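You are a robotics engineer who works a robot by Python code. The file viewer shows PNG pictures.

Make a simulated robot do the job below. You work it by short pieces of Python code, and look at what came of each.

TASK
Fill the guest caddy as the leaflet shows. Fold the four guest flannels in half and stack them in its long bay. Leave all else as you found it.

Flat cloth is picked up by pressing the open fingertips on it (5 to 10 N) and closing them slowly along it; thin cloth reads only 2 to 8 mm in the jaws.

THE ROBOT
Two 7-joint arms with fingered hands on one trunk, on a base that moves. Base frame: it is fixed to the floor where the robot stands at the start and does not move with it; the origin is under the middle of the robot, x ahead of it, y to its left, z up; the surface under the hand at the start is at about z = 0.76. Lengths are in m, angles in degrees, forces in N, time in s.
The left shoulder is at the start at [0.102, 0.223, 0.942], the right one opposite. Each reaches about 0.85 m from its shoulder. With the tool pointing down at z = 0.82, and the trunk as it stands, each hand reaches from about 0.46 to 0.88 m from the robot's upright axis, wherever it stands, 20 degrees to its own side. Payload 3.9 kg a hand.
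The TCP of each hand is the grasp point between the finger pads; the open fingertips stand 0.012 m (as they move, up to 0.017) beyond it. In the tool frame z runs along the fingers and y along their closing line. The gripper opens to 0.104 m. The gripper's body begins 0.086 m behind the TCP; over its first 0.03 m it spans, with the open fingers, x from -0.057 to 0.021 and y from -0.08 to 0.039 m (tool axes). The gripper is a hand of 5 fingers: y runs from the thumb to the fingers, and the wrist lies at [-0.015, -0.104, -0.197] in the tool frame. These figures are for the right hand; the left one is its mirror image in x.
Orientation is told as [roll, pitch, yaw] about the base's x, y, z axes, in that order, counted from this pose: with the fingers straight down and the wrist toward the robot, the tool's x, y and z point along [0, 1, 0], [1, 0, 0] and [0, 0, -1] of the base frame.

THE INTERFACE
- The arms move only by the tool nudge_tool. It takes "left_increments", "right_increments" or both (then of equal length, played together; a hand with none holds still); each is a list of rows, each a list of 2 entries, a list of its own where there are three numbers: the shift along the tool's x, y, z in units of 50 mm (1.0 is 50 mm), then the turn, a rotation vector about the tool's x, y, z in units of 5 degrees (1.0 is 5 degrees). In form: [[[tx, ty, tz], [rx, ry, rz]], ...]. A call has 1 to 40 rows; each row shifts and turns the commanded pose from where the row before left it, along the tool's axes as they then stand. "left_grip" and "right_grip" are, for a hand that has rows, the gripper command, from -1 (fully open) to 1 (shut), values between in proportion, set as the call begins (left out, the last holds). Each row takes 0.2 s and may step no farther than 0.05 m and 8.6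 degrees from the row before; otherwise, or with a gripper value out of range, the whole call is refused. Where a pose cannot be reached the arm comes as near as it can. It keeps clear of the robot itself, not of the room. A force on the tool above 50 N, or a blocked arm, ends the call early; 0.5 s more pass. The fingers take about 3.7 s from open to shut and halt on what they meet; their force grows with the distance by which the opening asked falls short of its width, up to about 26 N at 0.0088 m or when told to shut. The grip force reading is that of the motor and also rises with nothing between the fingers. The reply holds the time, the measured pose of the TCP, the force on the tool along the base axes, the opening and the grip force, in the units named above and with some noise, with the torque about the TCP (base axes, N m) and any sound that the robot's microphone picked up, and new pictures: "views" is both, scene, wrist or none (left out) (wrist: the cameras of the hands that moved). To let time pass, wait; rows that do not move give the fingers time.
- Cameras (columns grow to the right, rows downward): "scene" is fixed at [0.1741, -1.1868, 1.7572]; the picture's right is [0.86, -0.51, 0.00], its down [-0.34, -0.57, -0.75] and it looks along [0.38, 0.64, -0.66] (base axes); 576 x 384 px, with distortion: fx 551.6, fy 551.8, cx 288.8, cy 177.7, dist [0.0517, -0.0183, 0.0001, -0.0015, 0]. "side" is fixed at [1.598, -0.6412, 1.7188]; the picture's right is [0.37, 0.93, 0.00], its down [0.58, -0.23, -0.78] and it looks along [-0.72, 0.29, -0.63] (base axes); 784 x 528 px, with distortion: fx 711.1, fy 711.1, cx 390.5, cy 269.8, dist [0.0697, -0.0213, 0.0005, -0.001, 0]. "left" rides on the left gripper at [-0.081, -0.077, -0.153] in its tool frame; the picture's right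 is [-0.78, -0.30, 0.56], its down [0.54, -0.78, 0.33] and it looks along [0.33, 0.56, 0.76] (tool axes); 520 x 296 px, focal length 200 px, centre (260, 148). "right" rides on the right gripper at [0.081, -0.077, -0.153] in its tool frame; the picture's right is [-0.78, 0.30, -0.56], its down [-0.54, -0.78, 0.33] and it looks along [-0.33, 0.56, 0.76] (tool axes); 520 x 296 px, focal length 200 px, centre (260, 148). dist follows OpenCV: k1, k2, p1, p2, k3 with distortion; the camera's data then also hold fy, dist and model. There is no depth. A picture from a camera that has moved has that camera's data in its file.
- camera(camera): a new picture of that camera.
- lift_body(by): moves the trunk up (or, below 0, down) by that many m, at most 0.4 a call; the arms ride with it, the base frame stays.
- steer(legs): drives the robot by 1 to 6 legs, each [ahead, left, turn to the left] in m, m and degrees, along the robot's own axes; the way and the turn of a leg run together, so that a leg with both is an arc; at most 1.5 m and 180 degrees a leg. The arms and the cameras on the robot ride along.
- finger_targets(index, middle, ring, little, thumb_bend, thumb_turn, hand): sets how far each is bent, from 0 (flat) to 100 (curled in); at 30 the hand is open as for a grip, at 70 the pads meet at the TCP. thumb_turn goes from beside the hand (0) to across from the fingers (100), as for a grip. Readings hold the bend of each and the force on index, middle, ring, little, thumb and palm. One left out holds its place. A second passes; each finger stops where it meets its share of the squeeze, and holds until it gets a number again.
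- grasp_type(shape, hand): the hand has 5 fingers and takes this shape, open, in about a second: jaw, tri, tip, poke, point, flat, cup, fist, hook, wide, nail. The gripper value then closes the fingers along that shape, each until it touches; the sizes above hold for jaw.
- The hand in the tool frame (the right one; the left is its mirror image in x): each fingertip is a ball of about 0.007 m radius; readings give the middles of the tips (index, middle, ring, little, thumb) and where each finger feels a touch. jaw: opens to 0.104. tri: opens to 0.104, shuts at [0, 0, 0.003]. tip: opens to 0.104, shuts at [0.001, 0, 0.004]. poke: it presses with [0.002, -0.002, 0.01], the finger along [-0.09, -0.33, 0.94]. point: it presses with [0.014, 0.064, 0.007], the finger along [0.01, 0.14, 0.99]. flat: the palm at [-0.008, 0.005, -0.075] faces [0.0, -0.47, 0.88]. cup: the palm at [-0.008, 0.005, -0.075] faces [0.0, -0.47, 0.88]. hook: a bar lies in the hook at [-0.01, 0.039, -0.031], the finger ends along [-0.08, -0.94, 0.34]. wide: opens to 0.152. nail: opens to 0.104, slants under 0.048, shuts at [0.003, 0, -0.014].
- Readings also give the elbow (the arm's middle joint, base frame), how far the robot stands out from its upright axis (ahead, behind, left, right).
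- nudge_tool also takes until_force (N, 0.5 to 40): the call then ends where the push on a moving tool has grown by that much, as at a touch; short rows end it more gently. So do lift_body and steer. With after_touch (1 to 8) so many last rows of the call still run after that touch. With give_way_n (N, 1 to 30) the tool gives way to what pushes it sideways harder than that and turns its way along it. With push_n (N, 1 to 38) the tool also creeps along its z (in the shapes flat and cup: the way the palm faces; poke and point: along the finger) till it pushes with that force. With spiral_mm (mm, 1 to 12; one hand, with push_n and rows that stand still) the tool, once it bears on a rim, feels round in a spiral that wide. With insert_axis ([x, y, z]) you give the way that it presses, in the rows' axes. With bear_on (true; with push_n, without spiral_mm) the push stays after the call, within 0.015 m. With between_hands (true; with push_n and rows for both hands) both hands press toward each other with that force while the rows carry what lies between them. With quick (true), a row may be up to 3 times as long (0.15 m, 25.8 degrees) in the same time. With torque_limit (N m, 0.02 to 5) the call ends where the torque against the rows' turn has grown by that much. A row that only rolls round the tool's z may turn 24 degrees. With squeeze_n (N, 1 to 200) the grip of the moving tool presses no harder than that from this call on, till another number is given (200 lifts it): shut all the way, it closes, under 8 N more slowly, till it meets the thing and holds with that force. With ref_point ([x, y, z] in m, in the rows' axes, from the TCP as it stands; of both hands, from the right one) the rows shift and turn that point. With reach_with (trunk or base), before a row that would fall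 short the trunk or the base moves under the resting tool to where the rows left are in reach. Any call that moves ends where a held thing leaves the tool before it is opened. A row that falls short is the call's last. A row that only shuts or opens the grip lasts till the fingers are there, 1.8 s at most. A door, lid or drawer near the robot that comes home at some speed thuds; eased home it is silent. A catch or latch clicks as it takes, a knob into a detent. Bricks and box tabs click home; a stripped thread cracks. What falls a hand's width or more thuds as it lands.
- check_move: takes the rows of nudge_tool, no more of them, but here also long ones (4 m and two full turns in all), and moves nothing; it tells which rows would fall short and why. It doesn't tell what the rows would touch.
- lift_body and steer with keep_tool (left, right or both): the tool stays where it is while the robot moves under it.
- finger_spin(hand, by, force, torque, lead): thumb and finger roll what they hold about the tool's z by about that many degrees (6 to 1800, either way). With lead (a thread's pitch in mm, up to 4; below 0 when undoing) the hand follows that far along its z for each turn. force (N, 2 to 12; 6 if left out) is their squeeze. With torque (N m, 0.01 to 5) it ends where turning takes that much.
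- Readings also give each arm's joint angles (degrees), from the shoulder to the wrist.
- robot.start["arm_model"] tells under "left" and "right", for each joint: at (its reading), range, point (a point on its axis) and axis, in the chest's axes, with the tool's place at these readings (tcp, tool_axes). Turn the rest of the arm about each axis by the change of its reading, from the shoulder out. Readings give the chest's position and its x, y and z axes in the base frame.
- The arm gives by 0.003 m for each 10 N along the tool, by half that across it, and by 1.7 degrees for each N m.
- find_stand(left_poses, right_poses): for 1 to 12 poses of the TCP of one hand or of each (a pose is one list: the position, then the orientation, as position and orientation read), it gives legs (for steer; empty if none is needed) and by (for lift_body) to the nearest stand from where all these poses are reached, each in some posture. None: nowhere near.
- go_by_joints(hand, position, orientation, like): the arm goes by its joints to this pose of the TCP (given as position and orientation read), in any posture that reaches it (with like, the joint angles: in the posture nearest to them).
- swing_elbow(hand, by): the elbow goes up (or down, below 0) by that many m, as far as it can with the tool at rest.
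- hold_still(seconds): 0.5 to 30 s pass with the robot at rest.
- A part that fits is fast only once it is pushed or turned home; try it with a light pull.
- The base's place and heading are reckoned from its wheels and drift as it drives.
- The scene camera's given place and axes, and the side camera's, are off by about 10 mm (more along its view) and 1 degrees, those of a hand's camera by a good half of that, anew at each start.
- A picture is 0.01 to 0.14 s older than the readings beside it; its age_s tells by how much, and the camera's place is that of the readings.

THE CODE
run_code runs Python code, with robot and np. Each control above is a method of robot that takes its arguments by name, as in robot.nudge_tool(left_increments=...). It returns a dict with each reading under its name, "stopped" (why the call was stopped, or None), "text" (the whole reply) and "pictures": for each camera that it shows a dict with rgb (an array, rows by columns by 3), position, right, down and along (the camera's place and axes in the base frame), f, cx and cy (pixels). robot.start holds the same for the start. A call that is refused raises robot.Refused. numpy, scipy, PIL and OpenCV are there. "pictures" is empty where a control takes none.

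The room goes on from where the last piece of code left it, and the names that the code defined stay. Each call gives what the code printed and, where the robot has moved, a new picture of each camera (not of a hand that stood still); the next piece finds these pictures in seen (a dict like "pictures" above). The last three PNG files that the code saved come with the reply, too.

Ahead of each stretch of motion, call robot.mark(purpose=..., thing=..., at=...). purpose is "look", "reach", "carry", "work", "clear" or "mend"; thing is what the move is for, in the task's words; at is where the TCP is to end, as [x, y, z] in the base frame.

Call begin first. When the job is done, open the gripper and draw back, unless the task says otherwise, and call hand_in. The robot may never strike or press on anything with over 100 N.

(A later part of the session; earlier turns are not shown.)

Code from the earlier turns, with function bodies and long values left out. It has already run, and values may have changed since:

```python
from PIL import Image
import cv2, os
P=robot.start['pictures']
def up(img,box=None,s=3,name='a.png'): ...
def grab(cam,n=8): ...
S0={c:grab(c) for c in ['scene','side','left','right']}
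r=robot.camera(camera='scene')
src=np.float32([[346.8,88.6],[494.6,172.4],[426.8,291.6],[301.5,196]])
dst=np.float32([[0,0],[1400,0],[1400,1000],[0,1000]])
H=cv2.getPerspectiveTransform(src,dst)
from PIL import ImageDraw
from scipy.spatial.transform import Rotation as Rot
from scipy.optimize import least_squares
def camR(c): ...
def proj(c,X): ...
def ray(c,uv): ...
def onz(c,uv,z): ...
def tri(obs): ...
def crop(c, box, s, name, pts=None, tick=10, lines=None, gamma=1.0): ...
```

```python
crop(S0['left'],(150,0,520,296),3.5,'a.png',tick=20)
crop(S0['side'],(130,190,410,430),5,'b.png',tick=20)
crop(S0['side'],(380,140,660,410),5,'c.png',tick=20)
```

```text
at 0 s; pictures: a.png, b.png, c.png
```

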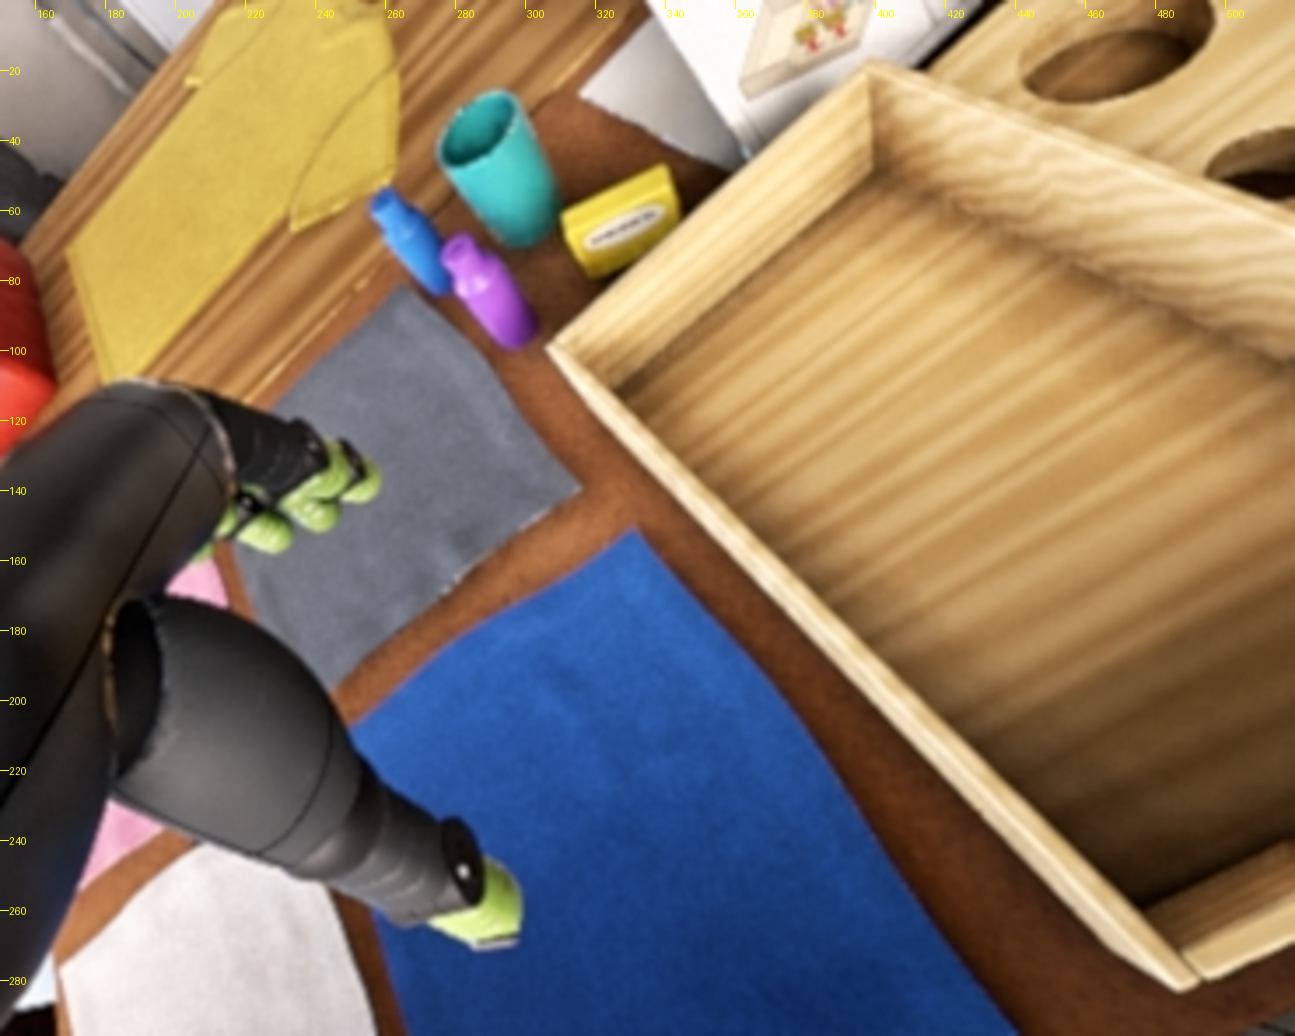

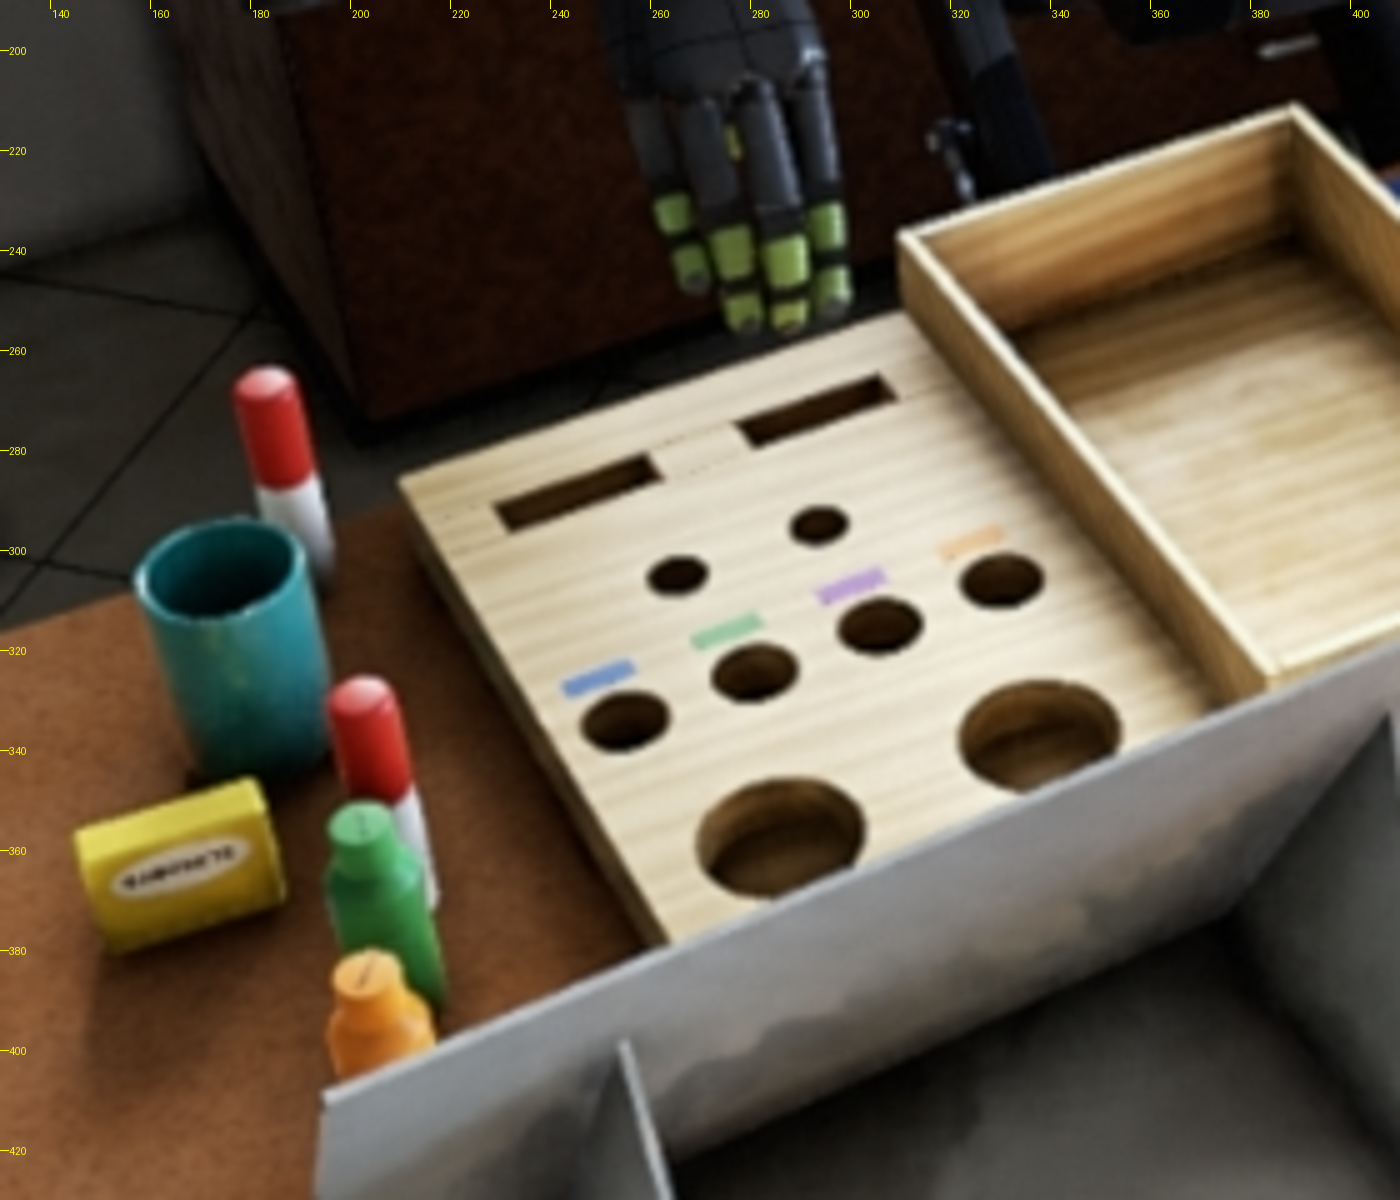

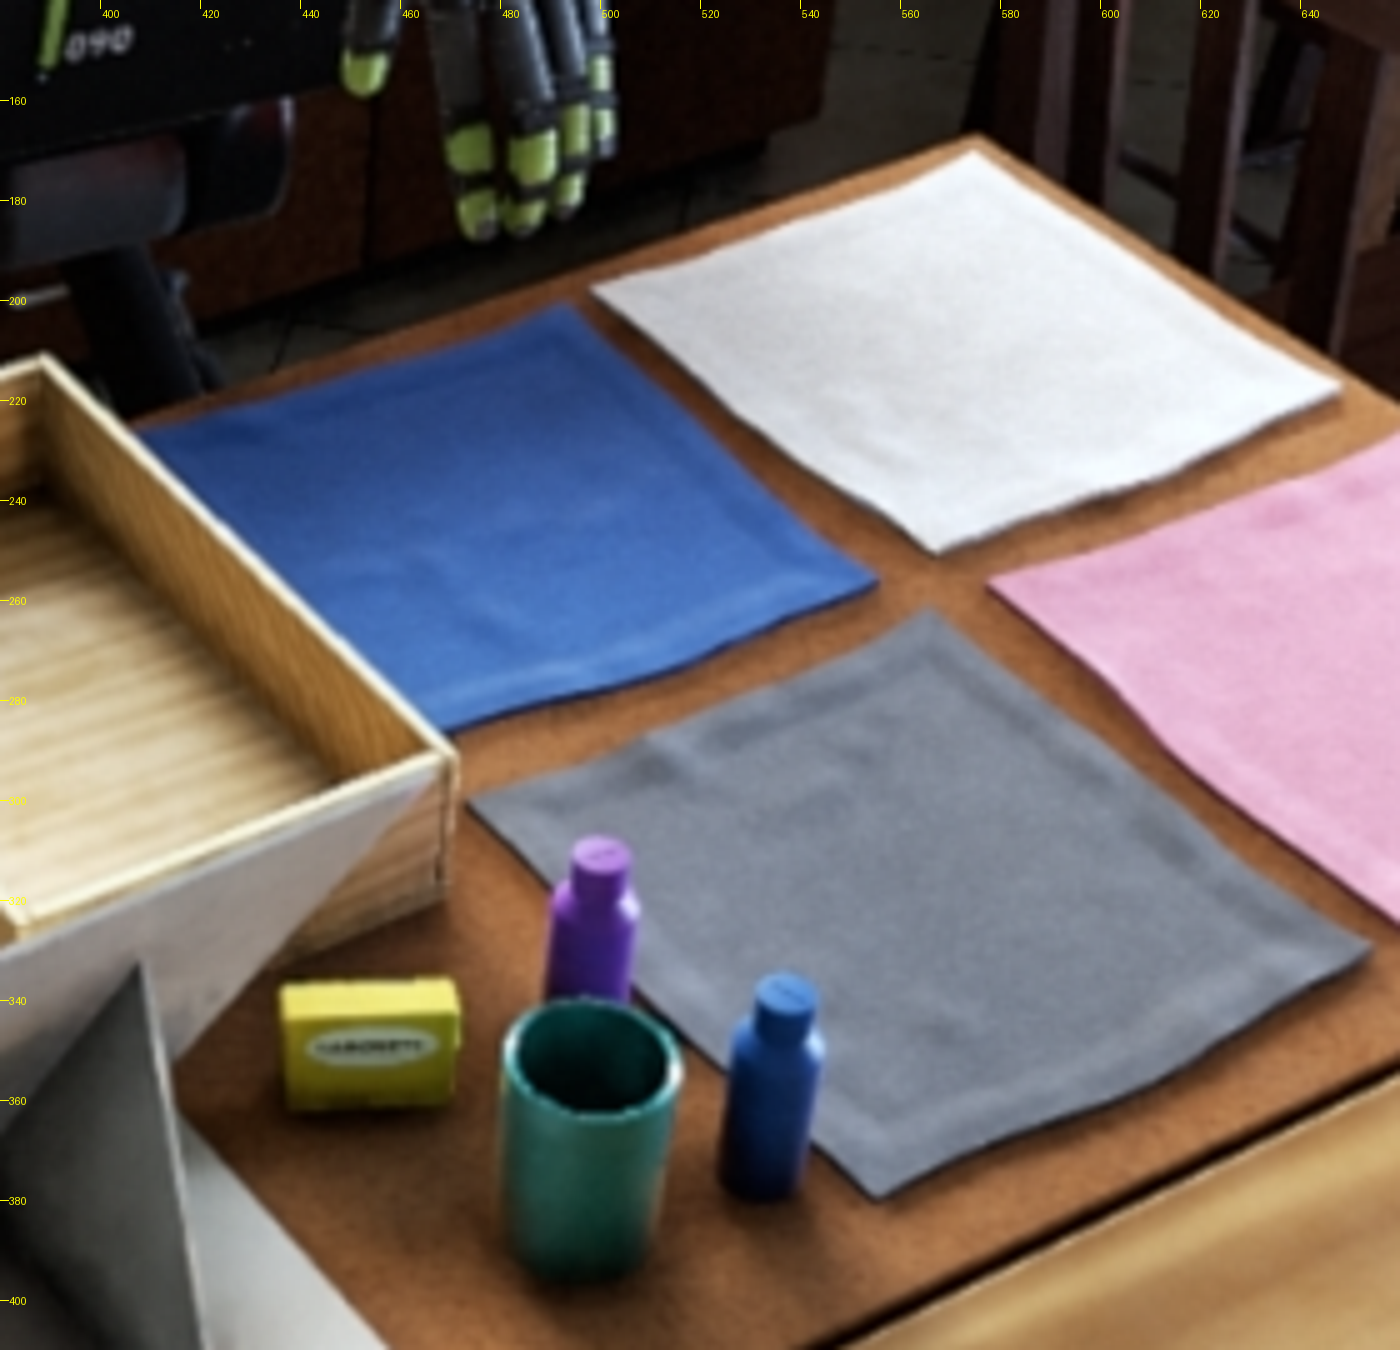

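```python
R0=np.array([[0,1,0],[1,0,0],[0,0,-1.]]).T
def Rof(o): return Rot.from_euler('xyz',o,degrees=True).as_matrix()@R0
def oof(R): return Rot.from_matrix(R@R0.T).as_euler('xyz',degrees=True)
OBS=[]  # (view, name, uv)
VIEWS={'scene0':('scene',S0['scene']),'side0':('side',S0['side']),'left0':('left',S0['left']),'right0':('right',S0['right'])}
def add(view,org,s,d,w=1.0):
    for k,p in d.items(): OBS.append((view,k,np.array([org[0]+p[0]/s,org[1]+p[1]/s]),w))
add('scene0',(160,130),5,dict(hO=(538,513),hP=(606,576),hG=(677,642),hB=(752,712),hSL=(485,640),hSR=(565,721),hCL=(711,463),hCR=(855,588),tP=(560,603),tG=(630,671),tB=(706,743),
 sLnl=(266,645),sLfl=(303,621),sLfr=(384,709),sLnr=(347,733),sRnl=(398,788),sRfl=(437,763),sRfr=(526,860),sRnr=(488,885),cnr=(459,973),cfr=(1020,598),bfl=(476,94),bfr=(708,281),bnr=(160,583),
 oS1=(532,934),oS2=(934,724),oG=(1043,712),oO=(1190,664),oCR=(752,932)))
add('scene0',(40,40),4.5,dict(fWnl=(100,367),fWfl=(434,239),fWfr=(613,392),fWnr=(263,541),fBnl=(284,552),fBfl=(642,412),fPfl=(777,115),fPfr=(951,253),fPnr=(645,375),fGnl=(676,398),fGfl=(969,262),oP=(1086,410),oB=(1186,349),oCL=(1245,417),Tnl=(65,371),Tfl=(805,99)))
add('side0',(130,190),5,dict(hB=(625,721),hG=(755,672),hP=(880,625),hO=(1002,580),hSR=(678,576),hSL=(819,525),hCR=(781,838),hCL=(1040,737),tB=(598,678),tG=(726,632),tP=(851,586),tO=(971,543),
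 sRnr=(493,504),sRnl=(648,452),sRfl=(663,480),sRfr=(509,534),sLnr=(735,423),sLnl=(881,373),sLfl=(898,400),sLfr=(752,450),cnr=(399,481),bnr=(899,233),bnl=(1295,102),oS1=(267,384),oS2=(364,695),oG=(360,825),oO=(368,973),oCR=(220,570)))
add('side0',(380,140),5,dict(fWnl=(975,151),fWfl=(1342,387),fWfr=(935,552),fWnr=(590,288),fBnl=(566,301),fBfl=(879,579),fGnl=(931,605),fGfl=(1374,947),fGfr=(878,1198),fGnr=(467,803),fPnr=(987,583),bfl=(458,752),oP=(602,856),oB=(786,992),oCL=(592,1060),Tnl=(977,132)))
add('side0',(380,150),3.5,dict(fPnl=(990,263),fPfl=(1307,482),fPfr=(987,614),Tfl=(1384,512)))
add('right0',(0,0),3.5,dict(hO=(774,422),hP=(867,472),hSL=(828,590),hSR=(935,637),hCL=(860,323),tO=(758,468),tP=(856,517),tG=(942,561),tB=(1019,599),sLfl=(646,665),sLfr=(801,722),sLnr=(790,775),sLnl=(624,724),sRfl=(879,747),sRnl=(871,799),cnr=(1029,934),cfr=(1076,395),bfr=(810,126),bnr=(511,803),oO=(1245,441)))
add('left0',(150,0),3.5,dict(bfl=(546,347),bfr=(868,59),bnl=(1183,991),fGfr=(405,285),fGnr=(582,488),fBfr=(636,527),fWfl=(58,968),oP=(456,246),oB=(383,200),oCL=(478,129)))
st=robot.start
def tips(r,h): return np.array(r[h+'_position'])+np.array(r[h+'_fingertips'])@Rof(r[h+'_orientation']).T
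KNOWN={}
for h in ['left','right']:
    for i,t in enumerate(tips(st,h)): KNOWN['k%s%d'%(h[0],i)]=t
add('scene0',(40,40),4.5,dict(kl4=(496,343),kl0=(706,286)),0.6)
add('scene0',(160,130),5,dict(kr4=(196,574)),0.6)
add('side0',(130,190),5,dict(kr3=(692,278),kr2=(743,315),kr1=(789,316),kr0=(832,298)),0.6)
add('side0',(380,140),5,dict(kl4=(364,78),kl0=(479,220),kl1=(523,216)),0.6)
add('right0',(0,0),3.5,dict(kr4=(808,918),kr0=(938,500)),0.3)
add('left0',(150,0),3.5,dict(kl4=(490,915),kl0=(358,481)),0.3)
CAMS=['scene','side','left','right']
CORR={c:np.zeros(6) for c in CAMS}
def corr(c,name,x=None):
    x=CORR[name] if x is None else x
    d=dict(c); R=camR(c); u,s_,vt=np.linalg.svd(R); R=u@vt
    d['position']=np.array(c['position'])+R.T@x[:3]
    R2=Rot.from_rotvec(x[3:]).as_matrix()@R
    d['right'],d['down'],d['along']=R2
    return d
def group(n):
    if n[0] in 'htsc': return 'deck'
    if n[0]=='b': return 'rim'
    if n[0]=='f': return 'flan'
    return None
def BA(verbose=True):
    names=sorted({o[1] for o in OBS if o[1] not in KNOWN})
    X0=[]
    for n in names:
        ob=[(corr(VIEWS[v][1],VIEWS[v][0]),uv) for v,k,uv,w in OBS if k==n]
        X0.append(tri(ob) if len(ob)>1 else onz(*ob[0],0.765))
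    G=['deck','rim','flan']
    x0=np.r_[np.concatenate([CORR[c] for c in CAMS]),0.79,0.83,0.763,np.ravel(X0)]
    idx={n:i for i,n in enumerate(names)}
    def f(x,det=False):
        X=x[27:].reshape(-1,3); res=[]; D=[]
        cs={v:corr(c,n,x[6*CAMS.index(n):6*CAMS.index(n)+6]) for v,(n,c) in VIEWS.items()}
        for v,k,uv,w in OBS:
            e=proj(cs[v],KNOWN[k] if k in KNOWN else X[idx[k]])[0]-uv
            res+=list(e*w/0.4); D.append((v,k,e))
        for i,c in enumerate(CAMS):
            sp,sr=(0.008,0.012) if i<2 else (0.004,0.007)
            res+=list(x[6*i:6*i+3]/np.array([sp,sp,sp*1.5]))+list(x[6*i+3:6*i+6]/sr)
        for n in names:
            g=group(n)
            if g: res.append((X[idx[n],2]-x[24+G.index(g)])/(0.0002 if g!='flan' else 0.001))
        return D if det else np.array(res)
    s=least_squares(f,x0,loss='soft_l1',x_scale=0.001)
    for i,c in enumerate(CAMS): CORR[c]=s.x[6*i:6*i+6]
    PT={n:s.x[27+3*i:30+3*i] for n,i in idx.items()}
    if verbose:
        for c in CAMS: print(c,np.round(CORR[c][:3]*1000,1),np.round(np.degrees(CORR[c][3:]),2))
        print('z',s.x[24:27])
        D=f(s.x,True); print('rms',np.sqrt(np.mean([e@e for _,_,e in D])))
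        for v,k,e in D:
            if np.linalg.norm(e)>0.9: print(v,k,np.round(e,1))
    return PT
np.set_printoptions(precision=4,suppress=True,linewidth=150)
PT=BA()
for k,v in PT.items(): print(k,v)
```

```text
scene [-5.4 -3.4  4.1] [-0.39  0.35 -0.15]
side [ 0.7  0.7 -0.8] [-0.19  0.54  0.03]
left [-4.  -2.6  3.3] [0.25 0.26 0.11]
right [ 2.5 -5.7 -2.9] [-0.48 -0.57  0.12]
z [0.7958 0.8366 0.7666]
rms 0.5222537951151421
scene0 kr4 [-0.1  1.1]
side0 kr3 [1.  0.7]
right0 kr4 [ 1.  -1.3]
right0 kr0 [-1.4  0.7]
left0 kl4 [-0.8 -4.1]
Tfl [0.852  0.4831 0.7628]
Tnl [0.2589 0.4013 0.7619]
bfl [ 0.6857 -0.1184  0.8366]
bfr [ 0.7147 -0.3099  0.8365]
bnl [ 0.3711 -0.1653  0.8366]
bnr [ 0.4003 -0.3574  0.8366]
cfr [ 0.7463 -0.5347  0.7958]
cnr [ 0.4328 -0.5788  0.7957]
fBfl [0.5757 0.1465 0.7667]
fBfr [ 0.6006 -0.1032  0.7666]
fBnl [0.3282 0.1239 0.7671]
fGfl [0.8481 0.1955 0.7674]
fGfr [ 0.8885 -0.0485  0.7651]
fGnl [0.6022 0.1553 0.7667]
fGnr [ 0.6411 -0.088   0.7655]
fPfl [0.8177 0.4591 0.7668]
fPfr [0.8437 0.2155 0.767 ]
fPnl [0.567  0.4342 0.7666]
fPnr [0.595  0.1885 0.7661]
fWfl [0.5282 0.4243 0.7665]
fWfr [0.5681 0.1795 0.7666]
fWnl [0.28   0.3858 0.7663]
fWnr [0.3205 0.1412 0.7666]
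hB [ 0.6058 -0.5263  0.7958]
hCL [ 0.671  -0.3856  0.7957]
hCR [ 0.6862 -0.4884  0.7957]
hG [ 0.598  -0.4748  0.7958]
hO [ 0.5827 -0.3723  0.7958]
hP [ 0.5903 -0.4235  0.7958]
hSL [ 0.5239 -0.4293  0.7958]
hSR [ 0.5327 -0.4884  0.7958]
oB [ 0.8611 -0.082   0.8542]
oCL [ 0.8597 -0.1561  0.8478]
oCR [ 0.5253 -0.6525  0.8468]
oG [ 0.6839 -0.6275  0.8535]
oO [ 0.7521 -0.6369  0.8527]
oP [ 0.7754 -0.1071  0.8547]
oS1 [ 0.4454 -0.6204  0.8656]
oS2 [ 0.6348 -0.6162  0.8659]
sLfl [ 0.4587 -0.3767  0.7958]
sLfr [ 0.4673 -0.4413  0.7957]
sLnl [ 0.4378 -0.3799  0.7957]
sLnr [ 0.4473 -0.4448  0.7958]
sRfl [ 0.4736 -0.4792  0.7957]
sRfr [ 0.4826 -0.5444  0.7957]
sRnl [ 0.4531 -0.4824  0.7957]
sRnr [ 0.4627 -0.5469  0.7958]
tB [ 0.5794 -0.5305  0.7958]
tG [ 0.5716 -0.4789  0.7958]
tO [ 0.5568 -0.3765  0.7958]
tP [ 0.5642 -0.4275  0.7958]
at 0 s; pictures: none, as the robot has not moved
```

```python
def C(v): return corr(VIEWS[v][1],VIEWS[v][0])
def ortho(c,x0,x1,y0,y1,z,res=0.0005):
    xs=np.arange(x1,x0,-res); ys=np.arange(y1,y0,-res)
    Y,X=np.meshgrid(ys,xs); uv=proj(c,np.c_[X.ravel(),Y.ravel(),np.full(X.size,z)])-0.5
    return cv2.remap(c['rgb'],uv[:,0].reshape(X.shape).astype(np.float32),uv[:,1].reshape(X.shape).astype(np.float32),cv2.INTER_CUBIC)
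def circ(p,r,z=None,n=40):
    a=np.linspace(0,2*np.pi,n); z=p[2] if z is None else z
    return np.c_[p[0]+r*np.cos(a),p[1]+r*np.sin(a),np.full(n,z)]
def samp(c,X):
    uv=proj(c,X)-0.5
    return cv2.remap(c['rgb'].astype(np.float32),uv[None,:,0].astype(np.float32),uv[None,:,1].astype(np.float32),cv2.INTER_LINEAR)[0]
for h,r0 in [('hB',.017),('hG',.017),('hP',.017),('hO',.017),('hSL',.013),('hSR',.013),('hCL',.031),('hCR',.031)]:
    out=[]
    for v in ['scene0','side0','right0']:
        c=C(v); rs=np.arange(r0-0.006,r0+0.006,0.0002)
        pr=np.array([np.median(samp(c,circ(PT[h],r)).mean(1)) for r in rs]); g=np.gradient(pr)
        g=np.clip(g,0,None)**2
        out.append(2*(g@rs)/g.sum())
    print(h,np.round(out,4))
ZT=0.762
def cyl(p,r,z0,z1): return [circ(p,r,z0),circ(p,r,z1)]
def model():
    L=[]
    for n in ['oCL','oCR']: L+=cyl(PT[n],0.0285,ZT,PT[n][2])
    for n in ['oB','oG','oO','oP']: L+=cyl(PT[n],0.0148,ZT,0.832)+cyl(PT[n],0.009,0.84,PT[n][2])
    for n in ['oS1','oS2']: L+=cyl(PT[n],0.0105,ZT,0.866)
    return L
L=model()
crop(C('scene0'),(240,245,420,365),7,'a.png',lines=[proj(C('scene0'),l) for l in L])
crop(C('side0'),(420,290,570,410),8,'b.png',lines=[proj(C('side0'),l) for l in L])
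crop(C('side0'),(130,250,260,420),7,'c.png',lines=[proj(C('side0'),l) for l in L])
```

```text
hB [0.0338 0.0325 0.0344]
hG [0.0331 0.0327 0.0349]
hP [0.0329 0.0327 0.0323]
hO [0.0334 0.033  0.033 ]
hSL [0.0243 0.0231 0.0241]
hSR [0.0244 0.0233 0.0238]
hCL [0.0615 0.0607 0.0598]
hCR [0.0614 0.0606 0.0616]
at 0 s; pictures: a.png, b.png, c.png
```

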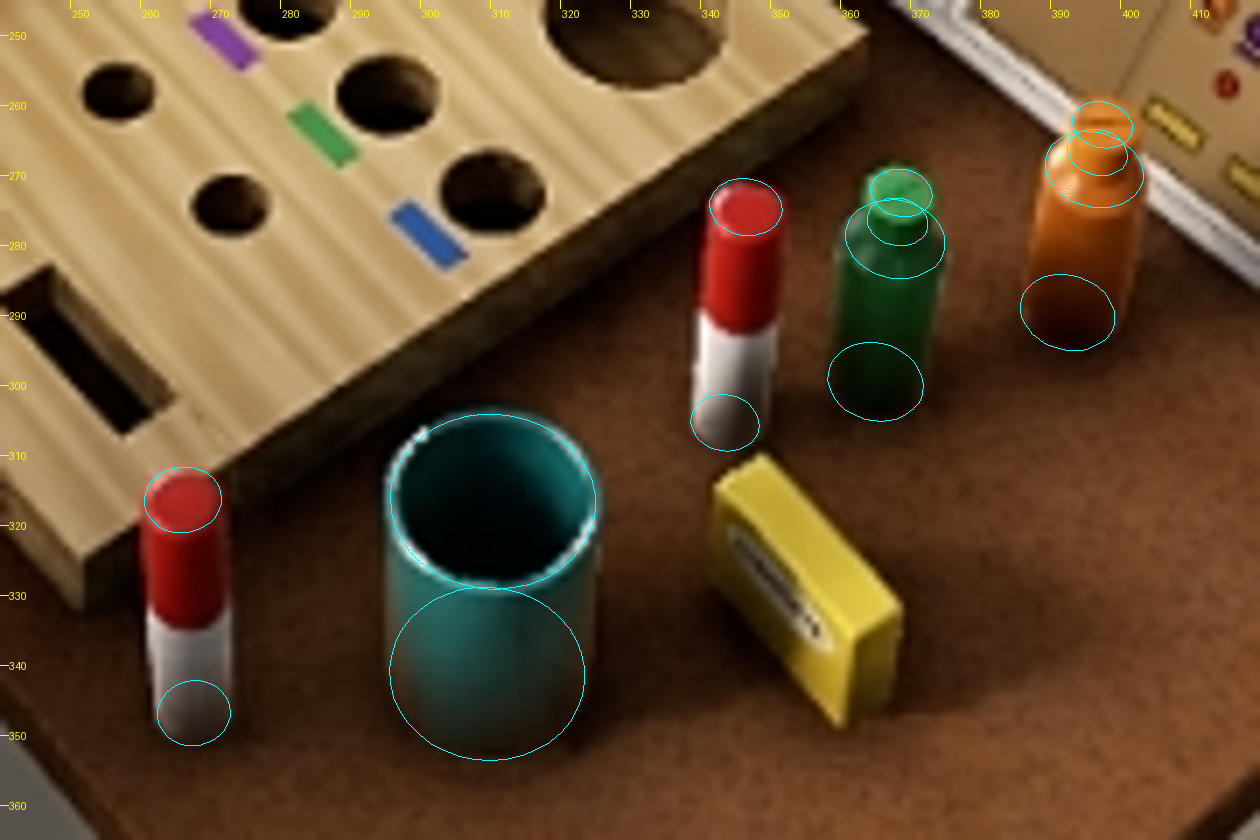

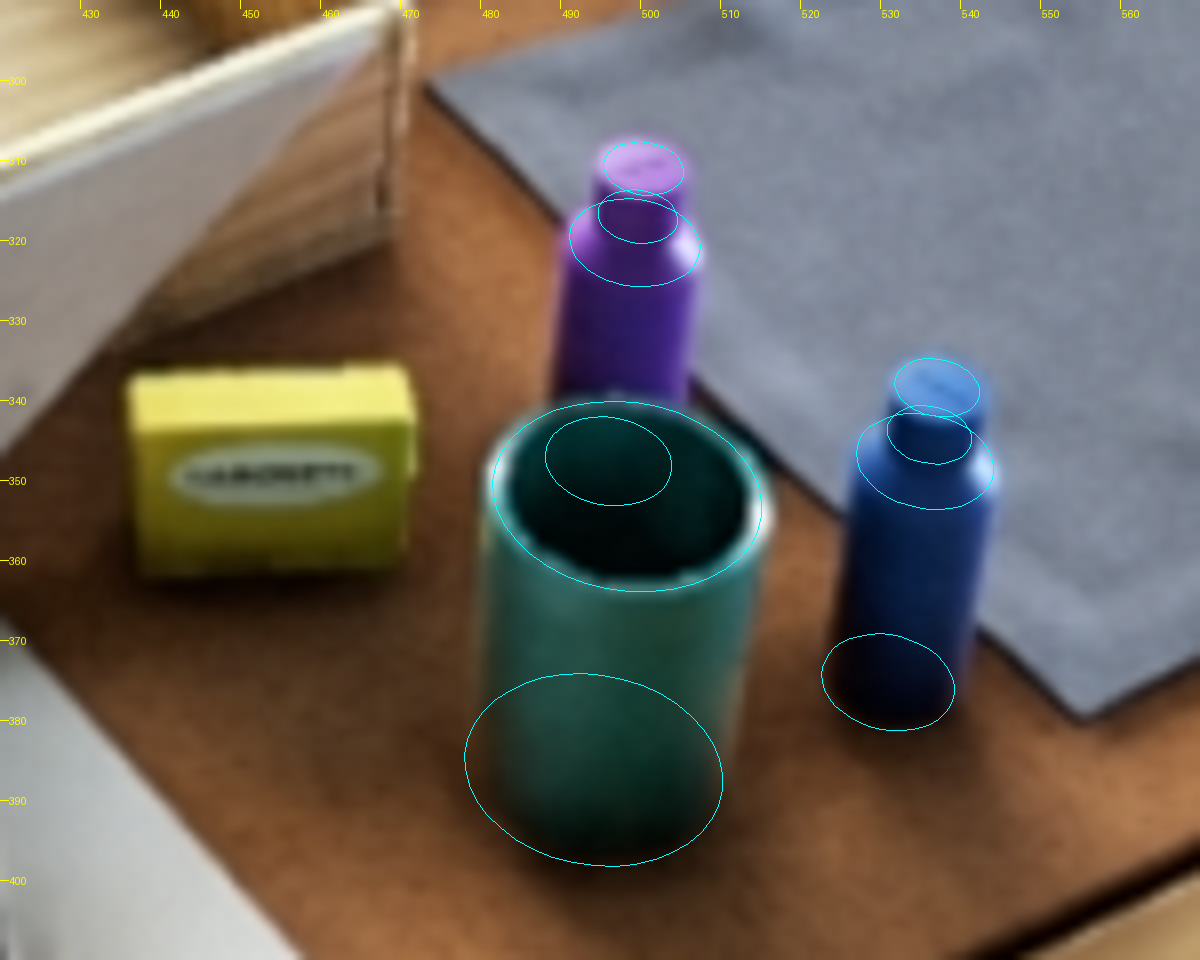

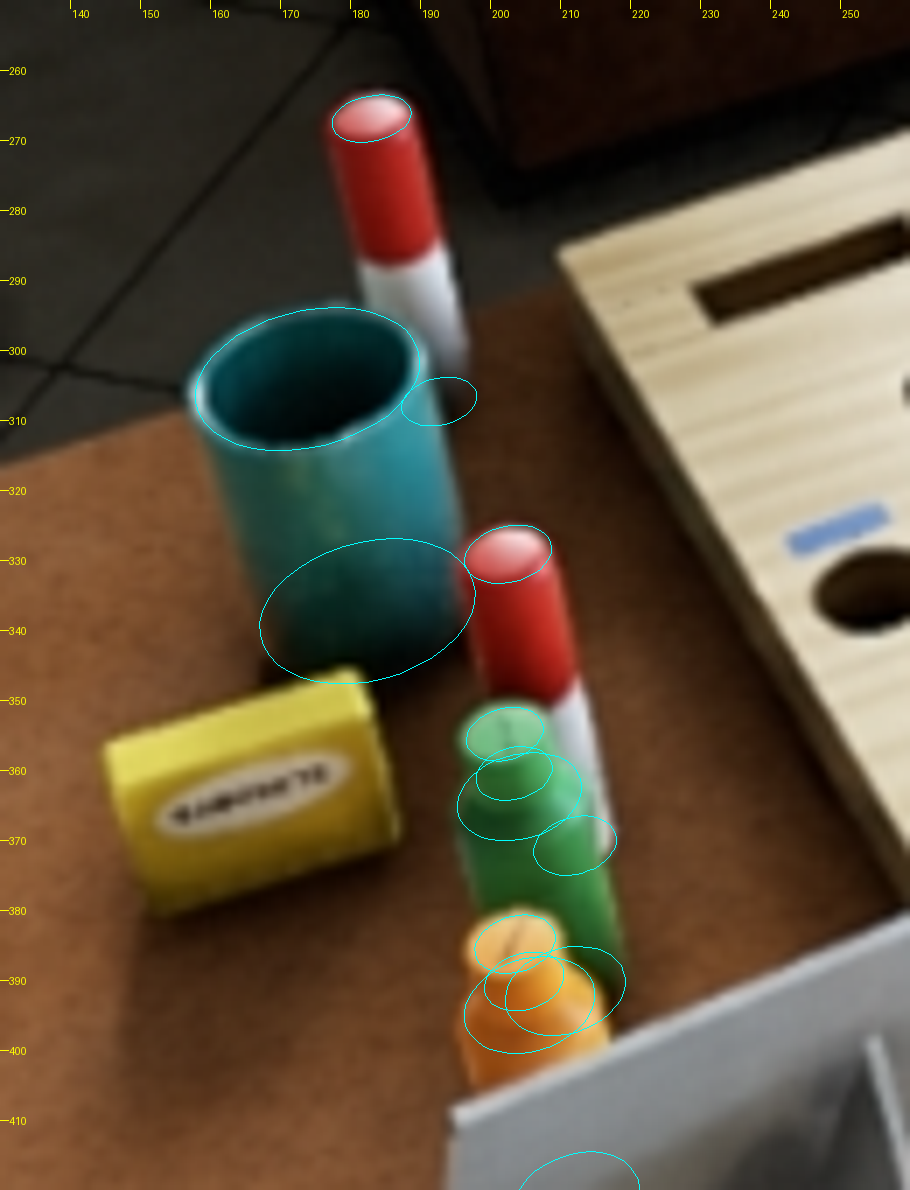

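```python
sc,sd,lf,rt=C('scene0'),C('side0'),C('left0'),C('right0')
def P_(org,s,p): return np.array([org[0]+p[0]/s,org[1]+p[1]/s])
# right soap top corners
a=[P_((240,245),7,p) for p in [(713,485),(762,453),(903,606),(853,641)]]  # nl, fl, fr, nr
b=[P_((130,250),7,p) for p in [(358,668),(371,706),(113,786),(103,745)]]
SR=np.array([tri([(sc,p),(sd,q)]) for p,q in zip(a,b)]); print(SR,SR.mean(0))
a=[P_((160,130),5,p) for p in [(651,126),(687,122),(714,192),(679,198)]]
b=[P_((420,290),8,p) for p in [(403,365),(416,421),(131,431),(129,373)]]
SL=np.array([tri([(sc,p),(sd,q)]) for p,q in zip(a,b)]); print(SL,SL.mean(0))
for S in (SR,SL):
    d=(S[0]+S[1]-S[2]-S[3])/2; print(np.linalg.norm(d),np.degrees(np.arctan2(d[1],d[0]))-90, np.linalg.norm((S[1]+S[2]-S[0]-S[3])/2))
print('leaf top R',tri([(sc,(494.6,172.4)),(sd,P_((130,190),5,(323,1097)))]))
print('leaf top L',tri([(sc,(346.8,88.6)),(sd,P_((380,140),5,(445,768)))]))
print('leaf bot R',onz(sc,(426.8,291.6),ZT),'bot L',onz(sc,(301.5,196),ZT))
print('table fr',onz(sc,(1293/2.5,680/2.5),ZT),'nr',onz(sd,(82,334),ZT))
def yawpose(p,yaw,pitch=0,roll=0): return list(map(float,p))+[roll,pitch,yaw]
poses=[yawpose([0.86,-0.156,0.83],8),yawpose([0.861,-0.082,0.845],8),yawpose([0.752,-0.637,0.845],0),yawpose([0.452,-0.41,0.805],8),yawpose([0.445,-0.62,0.85],8),yawpose([0.686,-0.488,0.84],8),yawpose([0.86,-0.156,0.95],8),yawpose([0.752,-0.637,0.95],0)]
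r=robot.find_stand(right_poses=poses); print(r['text'])
for p in poses: print(p,robot.find_stand(right_poses=[p])['text'])
```

```text
[[ 0.5979 -0.6579  0.808 ]
 [ 0.6155 -0.657   0.8101]
 [ 0.6199 -0.72    0.8106]
 [ 0.6021 -0.7209  0.8085]] [ 0.6089 -0.6889  0.8093]
[[ 0.7702 -0.1615  0.8085]
 [ 0.7888 -0.168   0.809 ]
 [ 0.7689 -0.2294  0.8109]
 [ 0.7511 -0.2222  0.8099]] [ 0.7697 -0.1953  0.8096]
0.0631127997743077 3.8800116219625806 0.017865613151780438
0.06411436644311505 -17.677509691734755 0.019458059247595322
leaf top R [ 0.9587 -0.655   1.0263]
leaf top L [ 0.8872 -0.2386  1.0255]
leaf bot R [ 0.8136 -0.6795  0.762 ] bot L [ 0.7376 -0.2743  0.762 ]
table fr [ 1.0264 -0.7409  0.762 ] nr [ 0.4441 -0.8282  0.762 ]
legs: [[0.375, -0.075, 0.0]]
by: 0.3
[0.86, -0.156, 0.83, 0, 0, 8] legs: [[0.15, 0.0, 0.0]]
by: 0.0
[0.861, -0.082, 0.845, 0, 0, 8] legs: [[0.15, 0.0, 0.0], [0.0, 0.0, 15.0]]
by: 0.0
[0.752, -0.637, 0.845, 0, 0, 0] legs: [[0.15, -0.15, 0.0]]
by: 0.0
[0.452, -0.41, 0.805, 0, 0, 8] legs: []
by: 0.0
[0.445, -0.62, 0.85, 0, 0, 8] legs: []
by: 0.0
[0.686, -0.488, 0.84, 0, 0, 8] legs: [[0.075, -0.075, 0.0]]
by: 0.0
[0.86, -0.156, 0.95, 0, 0, 8] legs: [[0.15, 0.0, 0.0], [0.0, 0.0, 15.0]]
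by: 0.0
[0.752, -0.637, 0.95, 0, 0, 0] legs: [[0.15, -0.225, 0.0]]
by: 0.0
at 0 s; pictures: scene, side
```

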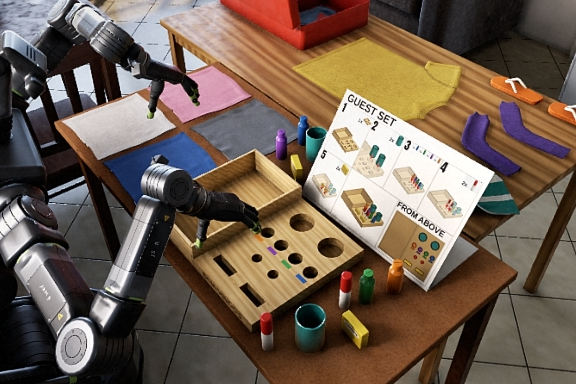

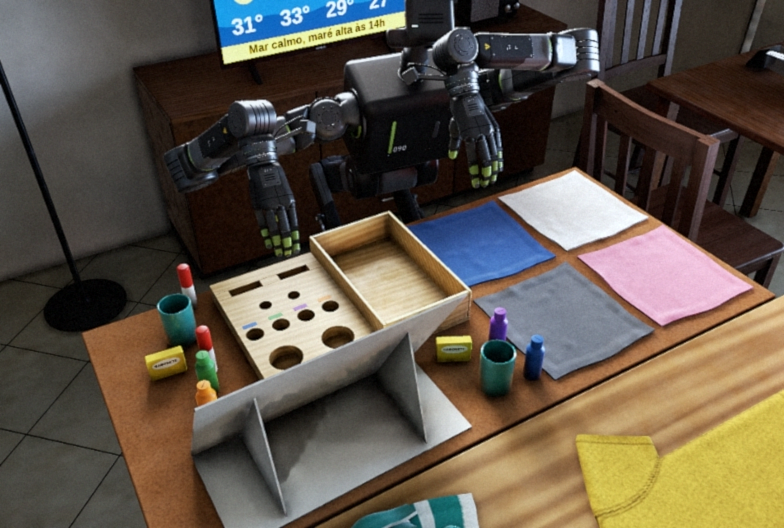

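```python
AM=robot.start['arm_model']
def chest_of(r): return np.array(r['chest position'],float),np.array(r['chest axes'],float).T
def fk(h,q,chest,full=False):
    m=AM[h]; R=np.eye(3); t=np.zeros(3); pts=[]; axs=[]
    for i in range(7):
        a=np.array(m['axis'][i]); a=a/np.linalg.norm(a); p=np.array(m['point'][i])
        pts.append(R@p+t); axs.append(R@a)
        Ri=Rot.from_rotvec(a*np.radians(q[i]-m['at'][i])).as_matrix()
        t=t+R@(p-Ri@p); R=R@Ri
    cp,cR=chest
    pos=cR@(R@np.array(m['tcp'])+t)+cp; Rt=cR@R@np.array(m['tool_axes']).T
    if full: return pos,Rt,np.array(pts)@cR.T+cp,np.array(axs)@cR.T
    return pos,Rt
def ik(h,pos,Rt,chest,q0,it=60,center=0.0):
    rg=np.array(AM[h]['range'],float); lo,hi=rg[:,0]+2,rg[:,1]-2; q=np.clip(np.array(q0,float),lo,hi)
    for k in range(it):
        p,R,pts,axs=fk(h,q,chest,True)
        e=np.r_[pos-p,0.2*Rot.from_matrix(Rt@R.T).as_rotvec()]
        if np.linalg.norm(e)<2e-4: break
        J=np.vstack([np.cross(axs,p-pts).T,0.2*axs.T])
        act=np.ones(7)
        for _ in range(3):
            Ja=J*act; dq=Ja.T@np.linalg.solve(Ja@Ja.T+1e-4*np.eye(6),e)
            bad=((q<=lo+1e-6)&(dq<0))|((q>=hi-1e-6)&(dq>0))
            if not bad.any(): break
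            act[bad]=0
        dq=np.degrees(dq); dq*=min(1,15/max(1e-9,np.abs(dq).max()))
        q=np.clip(q+dq,lo,hi)
    return q,np.linalg.norm(e)
ch0=chest_of(st)
for h in ['left','right']:
    p,R,pts,axs=fk(h,st[h+'_joint angles'],ch0,True); print(p,st[h+'_position'],oof(R)); print(pts)
def moved(chest,x,y,th,dz=0,dx=0):
    Rz=Rot.from_euler('z',th,degrees=True).as_matrix()
    return Rz@(chest[0]+[dx,0,dz])+[x,y,0],Rz@chest[1]
qR=np.array(st['right_joint angles']); qL=np.array(st['left_joint angles'])
# reach map for right at stand 0
for yaw in [-20,8,40]:
    print('yaw',yaw)
    for x in np.arange(0.85,0.2,-0.05):
        print('%.2f'%x,''.join('#' if ik('right',np.array([x,y,0.84]),Rof([0,0,yaw]),ch0,qR)[1]<1e-3 else '.' for y in np.arange(0.2,-0.8,-0.05)))
```

```text
[ 0.4992 -0.0489  0.9933] [0.5014, -0.0512, 0.9909] [-0.0717 -0.1573 -0.0214]
[[ 0.1024  0.1535  0.9419]
 [ 0.1025  0.223   0.9418]
 [ 0.1828  0.2405  0.9956]
 [ 0.3719  0.2616  1.1253]
 [ 0.3902  0.1687  1.1536]
 [ 0.3942 -0.0336  1.1903]
 [ 0.4274 -0.0337  1.1464]]
[ 0.4559 -0.417   0.9042] [0.458, -0.419, 0.9015] [-0.0782 -0.064  -0.0501]
[[ 0.1025 -0.1535  0.9418]
 [ 0.1024 -0.2231  0.9418]
 [ 0.111  -0.32    0.9285]
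 [ 0.1464 -0.5467  0.9099]
 [ 0.2179 -0.5219  0.9735]
 [ 0.3512 -0.4316  1.1014]
 [ 0.3844 -0.4317  1.0575]]
yaw -20
0.85 ....................
0.80 .....########.......
0.75 ...#############....
0.70 ..###############...
0.65 .#################..
0.60 .##################.
0.55 .###################
0.50 .###################
0.45 .###################
0.40 .######.....########
0.35 .#####.......#######
0.30 ..###........#######
0.25 ..###.........######
yaw 8
0.85 ....................
0.80 .....#######........
0.75 ..############......
0.70 .###############....
0.65 #################...
0.60 ##################..
0.55 ###################.
0.50 ###################.
0.45 ####################
0.40 ######....##########
0.35 #####.......########
0.30 .###........########
0.25 .###.........#######
yaw 40
0.85 ....................
0.80 ....................
0.75 ...#########........
0.70 .#############......
0.65 ###############.....
0.60 #################...
0.55 #################...
0.50 ##################..
0.45 ###################.
0.40 ###################.
0.35 #####.....#########.
0.30 ####.......#########
0.25 ###.........#######.
at 0 s; pictures: none, as the robot has not moved
```

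```python
def rows_to(p0,Ra,p1,Rb,n=1):
    rows=[]; rv=Rot.from_matrix(Ra.T@Rb).as_rotvec(); R=Ra.copy(); p=np.array(p0,float)
    for i in range(n):
        d=(np.array(p1)-np.array(p0))/n
        rows.append([list(map(float,R.T@d/0.05)),list(map(float,np.degrees(rv/n)/5))]); R=R@Rot.from_rotvec(rv/n).as_matrix()
    return rows
pR=np.array(st['right_position']); RR=Rof(st['right_orientation'])
for z in [0.84,1.05,1.25,1.45]:
    for x in [0.6,0.7,0.78,0.84,0.9]:
        t=robot.check_move(right_increments=rows_to(pR,RR,[x,-0.223,z],Rof([0,0,0])))['text']
        print(x,z,t[:400].replace('\n',' | '))
crop(S0['scene'],(0,0,200,384),3.5,'a.png',tick=20,gamma=0.55)
crop(S0['side'],(280,60,480,260),5,'b.png',tick=20,gamma=0.5)
```

```text
0.6 0.84 every row is in reach | right fingertips at the last pose, as now bent (base frame): [[0.657, -0.216, 0.838], [0.658, -0.233, 0.837], [0.658, -0.25, 0.841], [0.656, -0.265, 0.86], [0.54, -0.222, 0.839]]
0.7 0.84 every row is in reach | right fingertips at the last pose, as now bent (base frame): [[0.757, -0.216, 0.838], [0.758, -0.233, 0.837], [0.758, -0.25, 0.842], [0.756, -0.265, 0.861], [0.64, -0.222, 0.839]]
0.78 0.84 every row is in reach | right fingertips at the last pose, as now bent (base frame): [[0.837, -0.216, 0.838], [0.838, -0.233, 0.838], [0.838, -0.25, 0.842], [0.836, -0.265, 0.861], [0.72, -0.222, 0.839]]
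0.84 0.84 right hand would fall short: row 1 (row 1: the arm is stretched; short by 0.01 m and 0.0 degrees; the last pose is in reach with the trunk moved by -0.05 m; with reach_with the robot looks for a place from which the rows are in reach) | right fingertips at the last pose, as now bent (base frame): [[0.897, -0.216, 0.839], [0.898, -0.233, 0.838], [0.898, -0.25, 0.842], [0.896, -0.265, 0.861], [0.78, -
0.9 0.84 right hand would fall short: row 1 (row 1: the arm is stretched; short by 0.078 m and 0.0 degrees; no clear posture reaches the last pose from here; it does with the base 0.2 m ahead and 0.0 to the left; with reach_with the robot looks for a place from which the rows are in reach) | right fingertips at the last pose, as now bent (base frame): [[0.957, -0.216, 0.839], [0.958, -0.233, 0.838], [0.958, 
0.6 1.05 every row is in reach | right fingertips at the last pose, as now bent (base frame): [[0.657, -0.216, 1.048], [0.658, -0.233, 1.047], [0.658, -0.25, 1.051], [0.656, -0.265, 1.07], [0.54, -0.222, 1.049]]
0.7 1.05 every row is in reach | right fingertips at the last pose, as now bent (base frame): [[0.757, -0.216, 1.048], [0.758, -0.233, 1.047], [0.758, -0.25, 1.052], [0.756, -0.264, 1.071], [0.64, -0.222, 1.049]]
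0.78 1.05 right hand would fall short: row 1 (row 1: the arm is stretched; short by 0.02 m and 0.0 degrees; no clear posture reaches the last pose from here; it does with the base 0.1 m ahead and 0.0 to the left; it does with the tool turned by [21.0, -21.0, 0.0] degrees about the base axes; with reach_with the robot looks for a place from which the rows are in reach) | right fingertips at the last pose, as n
0.84 1.05 right hand would fall short: row 1 (row 1: the arm is stretched; short by 0.081 m and 0.0 degrees; no clear posture reaches the last pose from here; it does with the base 0.2 m ahead and 0.0 to the left; with reach_with the robot looks for a place from which the rows are in reach) | right fingertips at the last pose, as now bent (base frame): [[0.897, -0.215, 1.049], [0.898, -0.232, 1.048], [0.898, 
0.9 1.05 right hand would fall short: row 1 (row 1: the arm is stretched; short by 0.141 m and 0.0 degrees; no clear posture reaches the last pose from here; it does with the base 0.2 m ahead and 0.0 to the left; with reach_with the robot looks for a place from which the rows are in reach) | right fingertips at the last pose, as now bent (base frame): [[0.957, -0.215, 1.049], [0.958, -0.232, 1.048], [0.958, 
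0.6 1.25 right hand would fall short: row 1 (row 1: the arm is stretched; short by 0.011 m and 0.0 degrees; the last pose is in reach with the trunk moved by 0.1 m; with reach_with the robot looks for a place from which the rows are in reach) | right fingertips at the last pose, as now bent (base frame): [[0.656, -0.215, 1.248], [0.657, -0.232, 1.247], [0.657, -0.249, 1.251], [0.655, -0.264, 1.27], [0.539, -
0.7 1.25 right hand would fall short: row 1 (row 1: the arm is stretched; short by 0.085 m and 0.0 degrees; the last pose is in reach with the trunk moved by 0.25 m; with reach_with the robot looks for a place from which the rows are in reach) | right fingertips at the last pose, as now bent (base frame): [[0.756, -0.215, 1.248], [0.757, -0.232, 1.247], [0.757, -0.249, 1.252], [0.755, -0.264, 1.271], [0.639,
0.78 1.25 right hand would fall short: row 1 (row 1: the arm is stretched; short by 0.149 m and 0.0 degrees; no clear posture reaches the last pose from here; it does with the base 0.2 m ahead and 0.0 to the left and the trunk moved by 0.15; with reach_with the robot looks for a place from which the rows are in reach) | right fingertips at the last pose, as now bent (base frame): [[0.836, -0.215, 1.248], [0.8
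0.84 1.25 right hand would fall short: row 1 (row 1: the arm is stretched; short by 0.197 m and 0.0 degrees; no clear posture reaches the last pose from here; it does with the base 0.2 m ahead and 0.0 to the left and the trunk moved by 0.3; with reach_with the robot looks for a place from which the rows are in reach) | right fingertips at the last pose, as now bent (base frame): [[0.896, -0.215, 1.249], [0.89
0.9 1.25 right hand would fall short: row 1 (row 1: the arm is stretched; short by 0.247 m and 0.0 degrees; no clear posture reaches the last pose from here; it does with the base 0.3 m ahead and 0.0 to the left and the trunk moved by 0.15; with reach_with the robot looks for a place from which the rows are in reach) | right fingertips at the last pose, as now bent (base frame): [[0.956, -0.215, 1.249], [0.9
0.6 1.45 right hand would fall short: row 1 (row 1: the arm is stretched; short by 0.2 m and 0.0 degrees; the last pose is in reach with the trunk moved by 0.3 m; with reach_with the robot looks for a place from which the rows are in reach) | right fingertips at the last pose, as now bent (base frame): [[0.656, -0.215, 1.448], [0.657, -0.232, 1.447], [0.657, -0.249, 1.451], [0.655, -0.264, 1.47], [0.539, -0.
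0.7 1.45 right hand would fall short: row 1 (row 1: the arm is stretched; short by 0.255 m and 0.0 degrees; no clear posture reaches the last pose from here; it does with the base 0.2 m ahead and 0.0 to the left and the trunk moved by 0.3; with reach_with the robot looks for a place from which the rows are in reach) | right fingertips at the last pose, as now bent (base frame): [[0.756, -0.215, 1.448], [0.75
0.78 1.45 right hand would fall short: row 1 (row 1: the arm is stretched; short by 0.305 m and 0.0 degrees; no clear posture reaches the last pose from here; it does with the base 0.3 m ahead and 0.0 to the left and the trunk moved by 0.3; with reach_with the robot looks for a place from which the rows are in reach) | right fingertips at the last pose, as now bent (base frame): [[0.836, -0.215, 1.448], [0.83
0.84 1.45 right hand would fall short: row 1 (row 1: the arm is stretched; short by 0.344 m and 0.0 degrees; no clear posture reaches the last pose from here; it does with the base 0.3 m ahead and 0.0 to the left and the trunk moved by 0.3; with reach_with the robot looks for a place from which the rows are in reach) | right fingertips at the last pose, as now bent (base frame): [[0.896, -0.215, 1.449], [0.89
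0.9 1.45 right hand would fall short: row 1 (row 1: the arm is stretched; short by 0.386 m and 0.0 degrees; no clear posture reaches the last pose from here; it does with the base 0.45 m ahead and 0.0 to the left and the trunk moved by 0.3; with reach_with the robot looks for a place from which the rows are in reach) | right fingertips at the last pose, as now bent (base frame): [[0.956, -0.215, 1.449], [0.9
at 0 s; pictures: scene, side, a.png, b.png
```

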